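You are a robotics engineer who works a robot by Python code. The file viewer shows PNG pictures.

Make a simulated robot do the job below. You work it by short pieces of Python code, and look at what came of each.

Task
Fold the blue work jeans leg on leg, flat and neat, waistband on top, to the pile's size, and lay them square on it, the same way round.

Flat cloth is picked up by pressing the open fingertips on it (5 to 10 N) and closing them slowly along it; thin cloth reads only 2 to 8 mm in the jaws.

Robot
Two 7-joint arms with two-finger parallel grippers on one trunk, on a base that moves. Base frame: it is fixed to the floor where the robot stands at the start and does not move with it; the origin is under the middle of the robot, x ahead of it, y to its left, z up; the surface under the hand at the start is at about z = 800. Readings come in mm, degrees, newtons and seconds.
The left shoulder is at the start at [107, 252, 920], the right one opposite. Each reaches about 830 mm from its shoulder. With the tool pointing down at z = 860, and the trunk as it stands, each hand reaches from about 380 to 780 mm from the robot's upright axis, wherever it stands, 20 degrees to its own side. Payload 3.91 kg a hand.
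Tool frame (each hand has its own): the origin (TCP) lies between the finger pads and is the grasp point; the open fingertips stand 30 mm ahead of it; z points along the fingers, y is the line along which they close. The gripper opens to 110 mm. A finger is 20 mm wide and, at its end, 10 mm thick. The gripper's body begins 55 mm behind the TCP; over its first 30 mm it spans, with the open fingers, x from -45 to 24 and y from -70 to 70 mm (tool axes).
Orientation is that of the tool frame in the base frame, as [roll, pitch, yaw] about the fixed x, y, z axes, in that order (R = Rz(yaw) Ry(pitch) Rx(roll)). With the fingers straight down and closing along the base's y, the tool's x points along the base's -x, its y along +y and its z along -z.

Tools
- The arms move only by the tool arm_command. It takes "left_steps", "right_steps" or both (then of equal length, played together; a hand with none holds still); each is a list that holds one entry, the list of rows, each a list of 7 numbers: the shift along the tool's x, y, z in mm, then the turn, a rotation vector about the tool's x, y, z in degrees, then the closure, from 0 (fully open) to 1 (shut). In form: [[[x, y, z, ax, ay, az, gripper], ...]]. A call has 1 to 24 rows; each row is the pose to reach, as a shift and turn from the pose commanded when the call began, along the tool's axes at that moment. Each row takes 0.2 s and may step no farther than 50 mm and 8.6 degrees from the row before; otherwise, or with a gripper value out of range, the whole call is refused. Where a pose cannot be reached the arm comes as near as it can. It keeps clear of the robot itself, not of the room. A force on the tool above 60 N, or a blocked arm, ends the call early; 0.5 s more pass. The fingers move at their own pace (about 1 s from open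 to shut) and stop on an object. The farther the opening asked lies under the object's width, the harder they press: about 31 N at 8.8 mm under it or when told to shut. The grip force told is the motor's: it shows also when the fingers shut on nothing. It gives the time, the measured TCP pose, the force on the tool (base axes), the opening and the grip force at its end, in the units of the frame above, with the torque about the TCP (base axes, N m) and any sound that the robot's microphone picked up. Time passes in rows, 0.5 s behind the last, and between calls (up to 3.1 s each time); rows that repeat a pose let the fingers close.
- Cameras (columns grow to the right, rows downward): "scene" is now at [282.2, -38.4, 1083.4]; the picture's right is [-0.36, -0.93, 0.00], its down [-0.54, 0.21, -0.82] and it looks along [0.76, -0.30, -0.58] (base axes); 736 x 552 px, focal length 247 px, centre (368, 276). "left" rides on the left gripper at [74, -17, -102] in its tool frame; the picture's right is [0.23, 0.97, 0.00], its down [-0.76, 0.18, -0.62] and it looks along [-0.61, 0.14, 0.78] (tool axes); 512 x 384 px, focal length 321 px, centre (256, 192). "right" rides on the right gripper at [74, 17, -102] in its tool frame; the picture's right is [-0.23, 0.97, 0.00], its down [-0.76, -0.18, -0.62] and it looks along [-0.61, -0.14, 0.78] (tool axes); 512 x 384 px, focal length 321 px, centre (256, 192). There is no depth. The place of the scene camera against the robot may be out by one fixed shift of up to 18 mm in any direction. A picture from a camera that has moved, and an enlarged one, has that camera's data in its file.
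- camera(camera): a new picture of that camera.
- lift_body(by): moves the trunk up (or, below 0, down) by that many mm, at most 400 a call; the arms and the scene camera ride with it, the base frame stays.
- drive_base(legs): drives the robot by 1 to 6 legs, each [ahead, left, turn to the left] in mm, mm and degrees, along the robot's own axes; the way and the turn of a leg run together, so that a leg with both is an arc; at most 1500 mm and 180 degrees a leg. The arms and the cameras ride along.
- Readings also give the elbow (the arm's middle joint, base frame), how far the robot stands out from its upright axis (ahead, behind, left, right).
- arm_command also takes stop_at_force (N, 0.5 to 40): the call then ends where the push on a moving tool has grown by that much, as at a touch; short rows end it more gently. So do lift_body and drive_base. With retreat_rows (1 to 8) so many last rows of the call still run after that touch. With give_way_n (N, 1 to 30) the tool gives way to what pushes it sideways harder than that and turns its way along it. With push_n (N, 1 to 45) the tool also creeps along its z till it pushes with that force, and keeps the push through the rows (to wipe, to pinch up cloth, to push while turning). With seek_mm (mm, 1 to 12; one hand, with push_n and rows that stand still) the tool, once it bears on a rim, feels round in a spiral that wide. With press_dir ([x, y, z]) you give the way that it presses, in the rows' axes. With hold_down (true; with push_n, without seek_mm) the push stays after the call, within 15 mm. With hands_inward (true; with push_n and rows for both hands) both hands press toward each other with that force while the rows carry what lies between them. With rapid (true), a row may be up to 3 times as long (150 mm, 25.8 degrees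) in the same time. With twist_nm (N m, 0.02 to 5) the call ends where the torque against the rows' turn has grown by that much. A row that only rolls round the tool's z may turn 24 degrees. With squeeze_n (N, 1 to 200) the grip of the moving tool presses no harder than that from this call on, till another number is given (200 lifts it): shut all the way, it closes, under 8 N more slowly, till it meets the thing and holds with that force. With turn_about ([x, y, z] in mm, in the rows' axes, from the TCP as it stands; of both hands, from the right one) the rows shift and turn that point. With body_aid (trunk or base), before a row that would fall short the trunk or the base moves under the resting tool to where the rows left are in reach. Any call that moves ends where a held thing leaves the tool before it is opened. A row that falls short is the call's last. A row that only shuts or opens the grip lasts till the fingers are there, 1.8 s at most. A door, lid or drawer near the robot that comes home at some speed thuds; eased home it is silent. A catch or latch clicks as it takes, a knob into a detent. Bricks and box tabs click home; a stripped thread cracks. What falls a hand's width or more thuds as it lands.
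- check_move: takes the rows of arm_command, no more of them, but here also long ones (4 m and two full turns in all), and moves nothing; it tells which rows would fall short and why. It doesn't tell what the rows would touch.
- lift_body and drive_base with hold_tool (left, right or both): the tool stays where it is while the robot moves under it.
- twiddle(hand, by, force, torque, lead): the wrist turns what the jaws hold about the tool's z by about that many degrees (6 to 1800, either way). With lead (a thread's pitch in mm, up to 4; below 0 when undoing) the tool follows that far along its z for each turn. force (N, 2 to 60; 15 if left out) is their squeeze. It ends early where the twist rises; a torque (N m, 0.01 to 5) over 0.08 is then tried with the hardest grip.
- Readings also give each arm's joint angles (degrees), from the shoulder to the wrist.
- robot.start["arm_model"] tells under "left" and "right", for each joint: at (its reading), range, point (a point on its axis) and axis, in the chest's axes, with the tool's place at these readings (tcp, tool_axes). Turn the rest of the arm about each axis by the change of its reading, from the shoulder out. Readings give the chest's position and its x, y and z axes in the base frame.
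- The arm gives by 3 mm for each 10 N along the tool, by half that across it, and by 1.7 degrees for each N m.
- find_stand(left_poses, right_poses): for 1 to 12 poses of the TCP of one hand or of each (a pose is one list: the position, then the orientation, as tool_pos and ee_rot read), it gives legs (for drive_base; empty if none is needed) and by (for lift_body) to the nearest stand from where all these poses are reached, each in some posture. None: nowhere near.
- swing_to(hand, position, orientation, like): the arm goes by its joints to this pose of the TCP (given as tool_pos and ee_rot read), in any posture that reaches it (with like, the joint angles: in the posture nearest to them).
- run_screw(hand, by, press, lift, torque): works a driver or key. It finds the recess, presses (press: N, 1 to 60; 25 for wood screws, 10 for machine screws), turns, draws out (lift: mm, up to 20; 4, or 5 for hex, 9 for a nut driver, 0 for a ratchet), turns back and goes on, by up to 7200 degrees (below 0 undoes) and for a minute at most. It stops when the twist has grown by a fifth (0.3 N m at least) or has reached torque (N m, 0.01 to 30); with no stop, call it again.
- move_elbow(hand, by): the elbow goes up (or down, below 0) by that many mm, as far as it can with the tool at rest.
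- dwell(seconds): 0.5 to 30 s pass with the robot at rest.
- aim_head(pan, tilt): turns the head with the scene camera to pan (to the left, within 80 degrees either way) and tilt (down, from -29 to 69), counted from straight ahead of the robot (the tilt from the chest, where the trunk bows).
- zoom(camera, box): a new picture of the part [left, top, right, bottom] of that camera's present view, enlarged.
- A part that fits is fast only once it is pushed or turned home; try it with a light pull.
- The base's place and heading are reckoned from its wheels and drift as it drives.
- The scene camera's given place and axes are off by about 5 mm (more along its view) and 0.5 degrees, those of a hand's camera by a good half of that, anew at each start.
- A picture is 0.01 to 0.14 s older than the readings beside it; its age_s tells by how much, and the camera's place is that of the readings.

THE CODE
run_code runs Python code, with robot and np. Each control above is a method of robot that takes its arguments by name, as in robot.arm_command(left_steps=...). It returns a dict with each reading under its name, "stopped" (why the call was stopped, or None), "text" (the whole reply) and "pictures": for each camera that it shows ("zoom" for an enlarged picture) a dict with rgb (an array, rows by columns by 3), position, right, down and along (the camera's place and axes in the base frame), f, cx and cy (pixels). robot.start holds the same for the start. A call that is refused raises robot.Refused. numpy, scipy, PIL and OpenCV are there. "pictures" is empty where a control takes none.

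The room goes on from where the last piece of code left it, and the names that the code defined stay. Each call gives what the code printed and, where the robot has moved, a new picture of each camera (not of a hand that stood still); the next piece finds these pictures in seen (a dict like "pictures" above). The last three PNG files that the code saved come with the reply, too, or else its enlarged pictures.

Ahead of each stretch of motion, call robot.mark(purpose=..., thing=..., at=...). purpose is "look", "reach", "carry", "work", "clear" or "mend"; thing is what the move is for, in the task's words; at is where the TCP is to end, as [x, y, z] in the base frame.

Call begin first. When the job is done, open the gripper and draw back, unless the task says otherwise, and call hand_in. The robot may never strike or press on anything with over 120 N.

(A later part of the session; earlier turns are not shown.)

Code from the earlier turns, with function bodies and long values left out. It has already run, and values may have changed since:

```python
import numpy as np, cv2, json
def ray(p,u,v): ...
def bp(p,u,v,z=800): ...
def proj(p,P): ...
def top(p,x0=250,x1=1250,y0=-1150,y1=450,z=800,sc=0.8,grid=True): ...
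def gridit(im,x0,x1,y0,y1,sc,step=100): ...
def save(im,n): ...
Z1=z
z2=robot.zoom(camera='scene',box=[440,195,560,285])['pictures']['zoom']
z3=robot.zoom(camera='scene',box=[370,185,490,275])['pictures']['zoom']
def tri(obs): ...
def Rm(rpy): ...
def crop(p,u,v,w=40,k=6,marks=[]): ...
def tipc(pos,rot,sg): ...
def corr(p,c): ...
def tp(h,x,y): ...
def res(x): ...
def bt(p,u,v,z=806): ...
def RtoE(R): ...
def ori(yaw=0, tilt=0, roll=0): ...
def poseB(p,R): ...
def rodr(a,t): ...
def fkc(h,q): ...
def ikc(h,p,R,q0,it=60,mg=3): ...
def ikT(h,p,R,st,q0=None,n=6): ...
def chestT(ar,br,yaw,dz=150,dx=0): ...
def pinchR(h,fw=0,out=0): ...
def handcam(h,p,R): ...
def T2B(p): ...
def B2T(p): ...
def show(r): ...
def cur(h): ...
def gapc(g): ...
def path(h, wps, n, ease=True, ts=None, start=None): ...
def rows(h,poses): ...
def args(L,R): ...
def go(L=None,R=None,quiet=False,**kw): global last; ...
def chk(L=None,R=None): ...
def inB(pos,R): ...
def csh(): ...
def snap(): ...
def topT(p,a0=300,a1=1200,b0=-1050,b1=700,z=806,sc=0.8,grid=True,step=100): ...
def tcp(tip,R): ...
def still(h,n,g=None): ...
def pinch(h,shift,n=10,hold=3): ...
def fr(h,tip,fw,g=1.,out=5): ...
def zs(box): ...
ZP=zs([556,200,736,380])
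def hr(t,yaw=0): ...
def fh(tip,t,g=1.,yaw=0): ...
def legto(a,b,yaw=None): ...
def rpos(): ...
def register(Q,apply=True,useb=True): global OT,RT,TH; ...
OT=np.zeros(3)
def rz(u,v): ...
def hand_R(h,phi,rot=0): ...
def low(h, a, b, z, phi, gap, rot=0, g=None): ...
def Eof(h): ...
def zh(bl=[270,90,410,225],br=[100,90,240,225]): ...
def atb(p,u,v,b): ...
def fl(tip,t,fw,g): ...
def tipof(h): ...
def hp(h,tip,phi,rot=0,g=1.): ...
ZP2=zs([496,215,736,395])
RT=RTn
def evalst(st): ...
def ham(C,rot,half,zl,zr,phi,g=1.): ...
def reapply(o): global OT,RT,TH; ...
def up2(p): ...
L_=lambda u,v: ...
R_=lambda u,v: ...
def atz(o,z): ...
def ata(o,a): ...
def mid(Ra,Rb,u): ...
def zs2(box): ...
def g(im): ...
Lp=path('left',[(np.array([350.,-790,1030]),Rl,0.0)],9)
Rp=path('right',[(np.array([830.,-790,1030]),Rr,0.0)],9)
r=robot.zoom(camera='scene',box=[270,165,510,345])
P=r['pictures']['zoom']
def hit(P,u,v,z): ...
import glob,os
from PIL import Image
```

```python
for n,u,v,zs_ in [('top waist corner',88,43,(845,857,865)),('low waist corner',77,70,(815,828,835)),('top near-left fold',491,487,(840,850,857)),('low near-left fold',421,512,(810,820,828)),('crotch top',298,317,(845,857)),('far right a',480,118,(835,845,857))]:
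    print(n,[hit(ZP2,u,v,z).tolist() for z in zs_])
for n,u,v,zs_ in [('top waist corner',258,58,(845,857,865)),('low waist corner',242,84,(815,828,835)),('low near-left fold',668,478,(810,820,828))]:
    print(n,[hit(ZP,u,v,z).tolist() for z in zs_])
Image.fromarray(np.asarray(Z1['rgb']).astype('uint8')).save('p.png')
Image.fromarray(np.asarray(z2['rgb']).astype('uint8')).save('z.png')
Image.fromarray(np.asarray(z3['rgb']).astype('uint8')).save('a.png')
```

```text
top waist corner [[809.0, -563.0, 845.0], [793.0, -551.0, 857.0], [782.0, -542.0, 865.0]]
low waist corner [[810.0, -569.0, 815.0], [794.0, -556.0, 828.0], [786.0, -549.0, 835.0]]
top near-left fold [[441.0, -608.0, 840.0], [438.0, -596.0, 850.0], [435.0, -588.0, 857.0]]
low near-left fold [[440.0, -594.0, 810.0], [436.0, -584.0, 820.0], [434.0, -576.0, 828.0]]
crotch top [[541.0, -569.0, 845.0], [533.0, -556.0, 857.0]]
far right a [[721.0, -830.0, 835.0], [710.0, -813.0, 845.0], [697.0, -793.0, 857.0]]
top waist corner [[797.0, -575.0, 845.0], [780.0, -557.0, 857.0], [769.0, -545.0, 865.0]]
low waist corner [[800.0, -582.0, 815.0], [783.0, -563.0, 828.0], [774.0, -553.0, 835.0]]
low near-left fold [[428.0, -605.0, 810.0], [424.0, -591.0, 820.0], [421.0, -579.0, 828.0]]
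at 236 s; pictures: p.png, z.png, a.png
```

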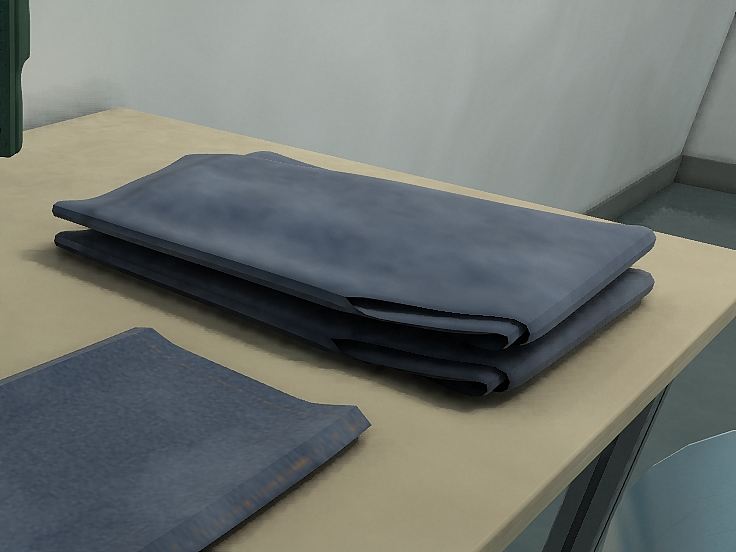

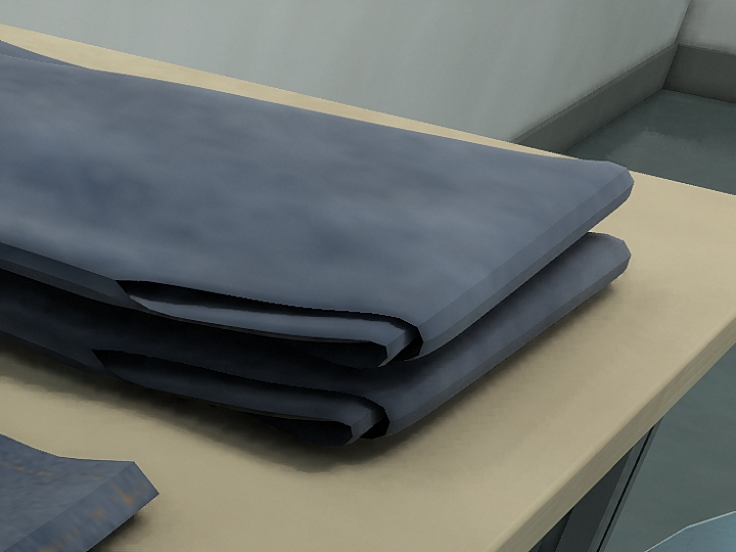

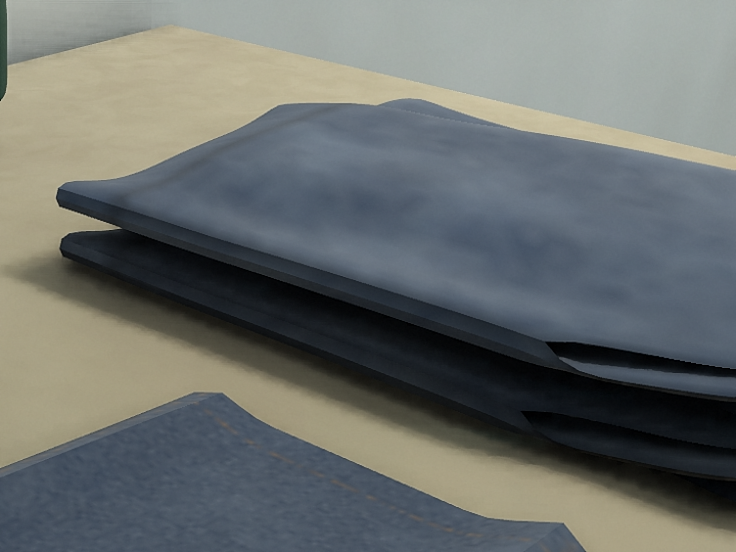

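```python
robot.mark(purpose="clear",thing="folded blue work jeans on the pile",at=[float(x) for x in T2B([830.,-790,1030])])
res=go(Lp,Rp)
z=robot.zoom(camera='scene',box=[270,165,510,345])
```

```text
stopped: None | t 237.7
left T [ 349.5 -790.  1029. ] z [ 0.14  0.   -0.99] y [-0.  1. -0.] F [ 0.8 -0.4 -0.7] gap 110.0 grip 0.0 q [129.2, 46.7, -75.0, 104.8, 104.3, -101.2, -24.5] elb [  74. -942. 1115.]
right T [ 829.4 -790.5 1029.7] z [-0.14 -0.   -0.99] y [ 0. -1. -0.] F [0.2 0.1 0. ] gap 109.6 grip 0.1 q [129.3, 50.1, -76.1, 95.8, 103.4, -103.5, -44.6] elb [ 1035. -1020.  1113.]
robot T [  529.6 -1292.2] 86.0 chest [  530.3 -1236.2  1084.6] [-334.0, 180.0] [590.0, 310.0, 550.0, 560.0] [0.0, 52.0]
["left joints allow a turn about the tool's z of: [150.0, -200.0]", "right joints allow a turn about the tool's z of: [220.0, -130.0]", 'stops so far: 1']
at 238 s; pictures: scene, right, left, 302_zoom.png
```

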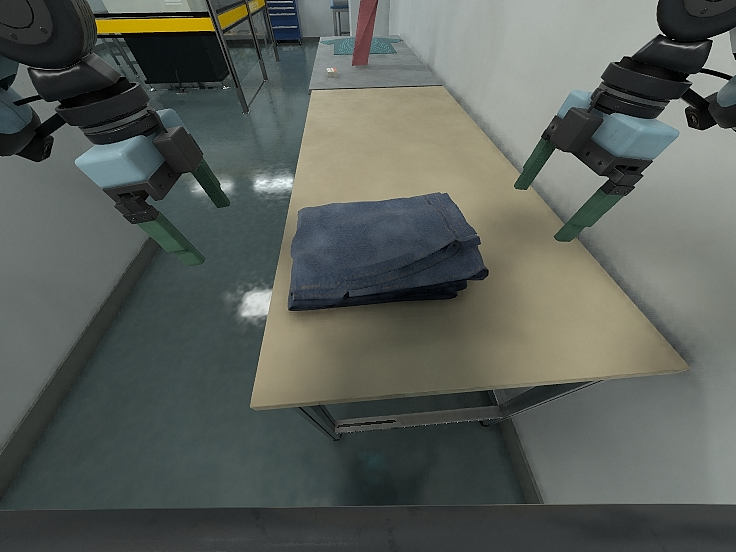

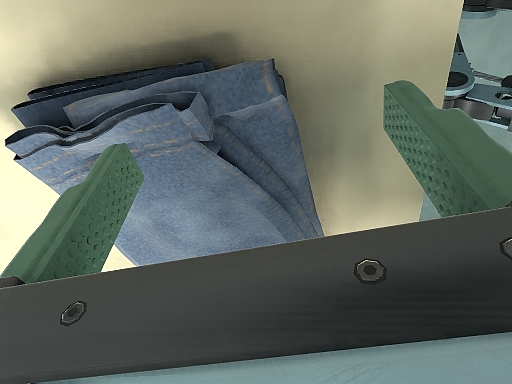

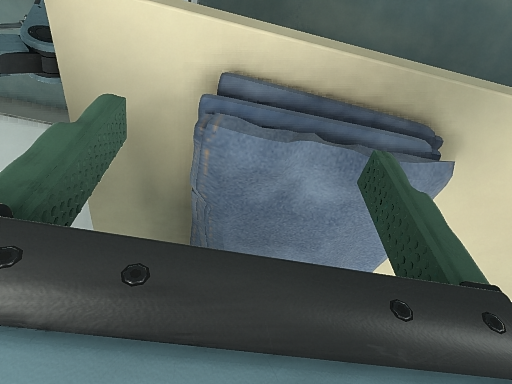

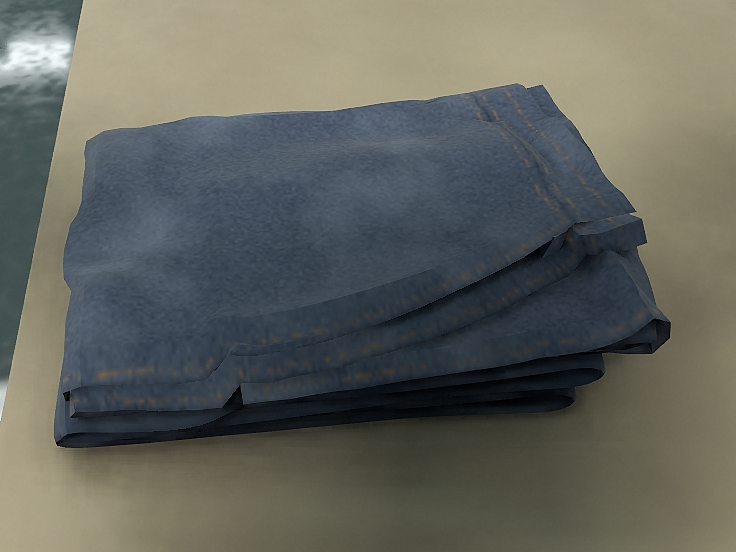

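Request:
hand_in()

```text
Handed in.
```

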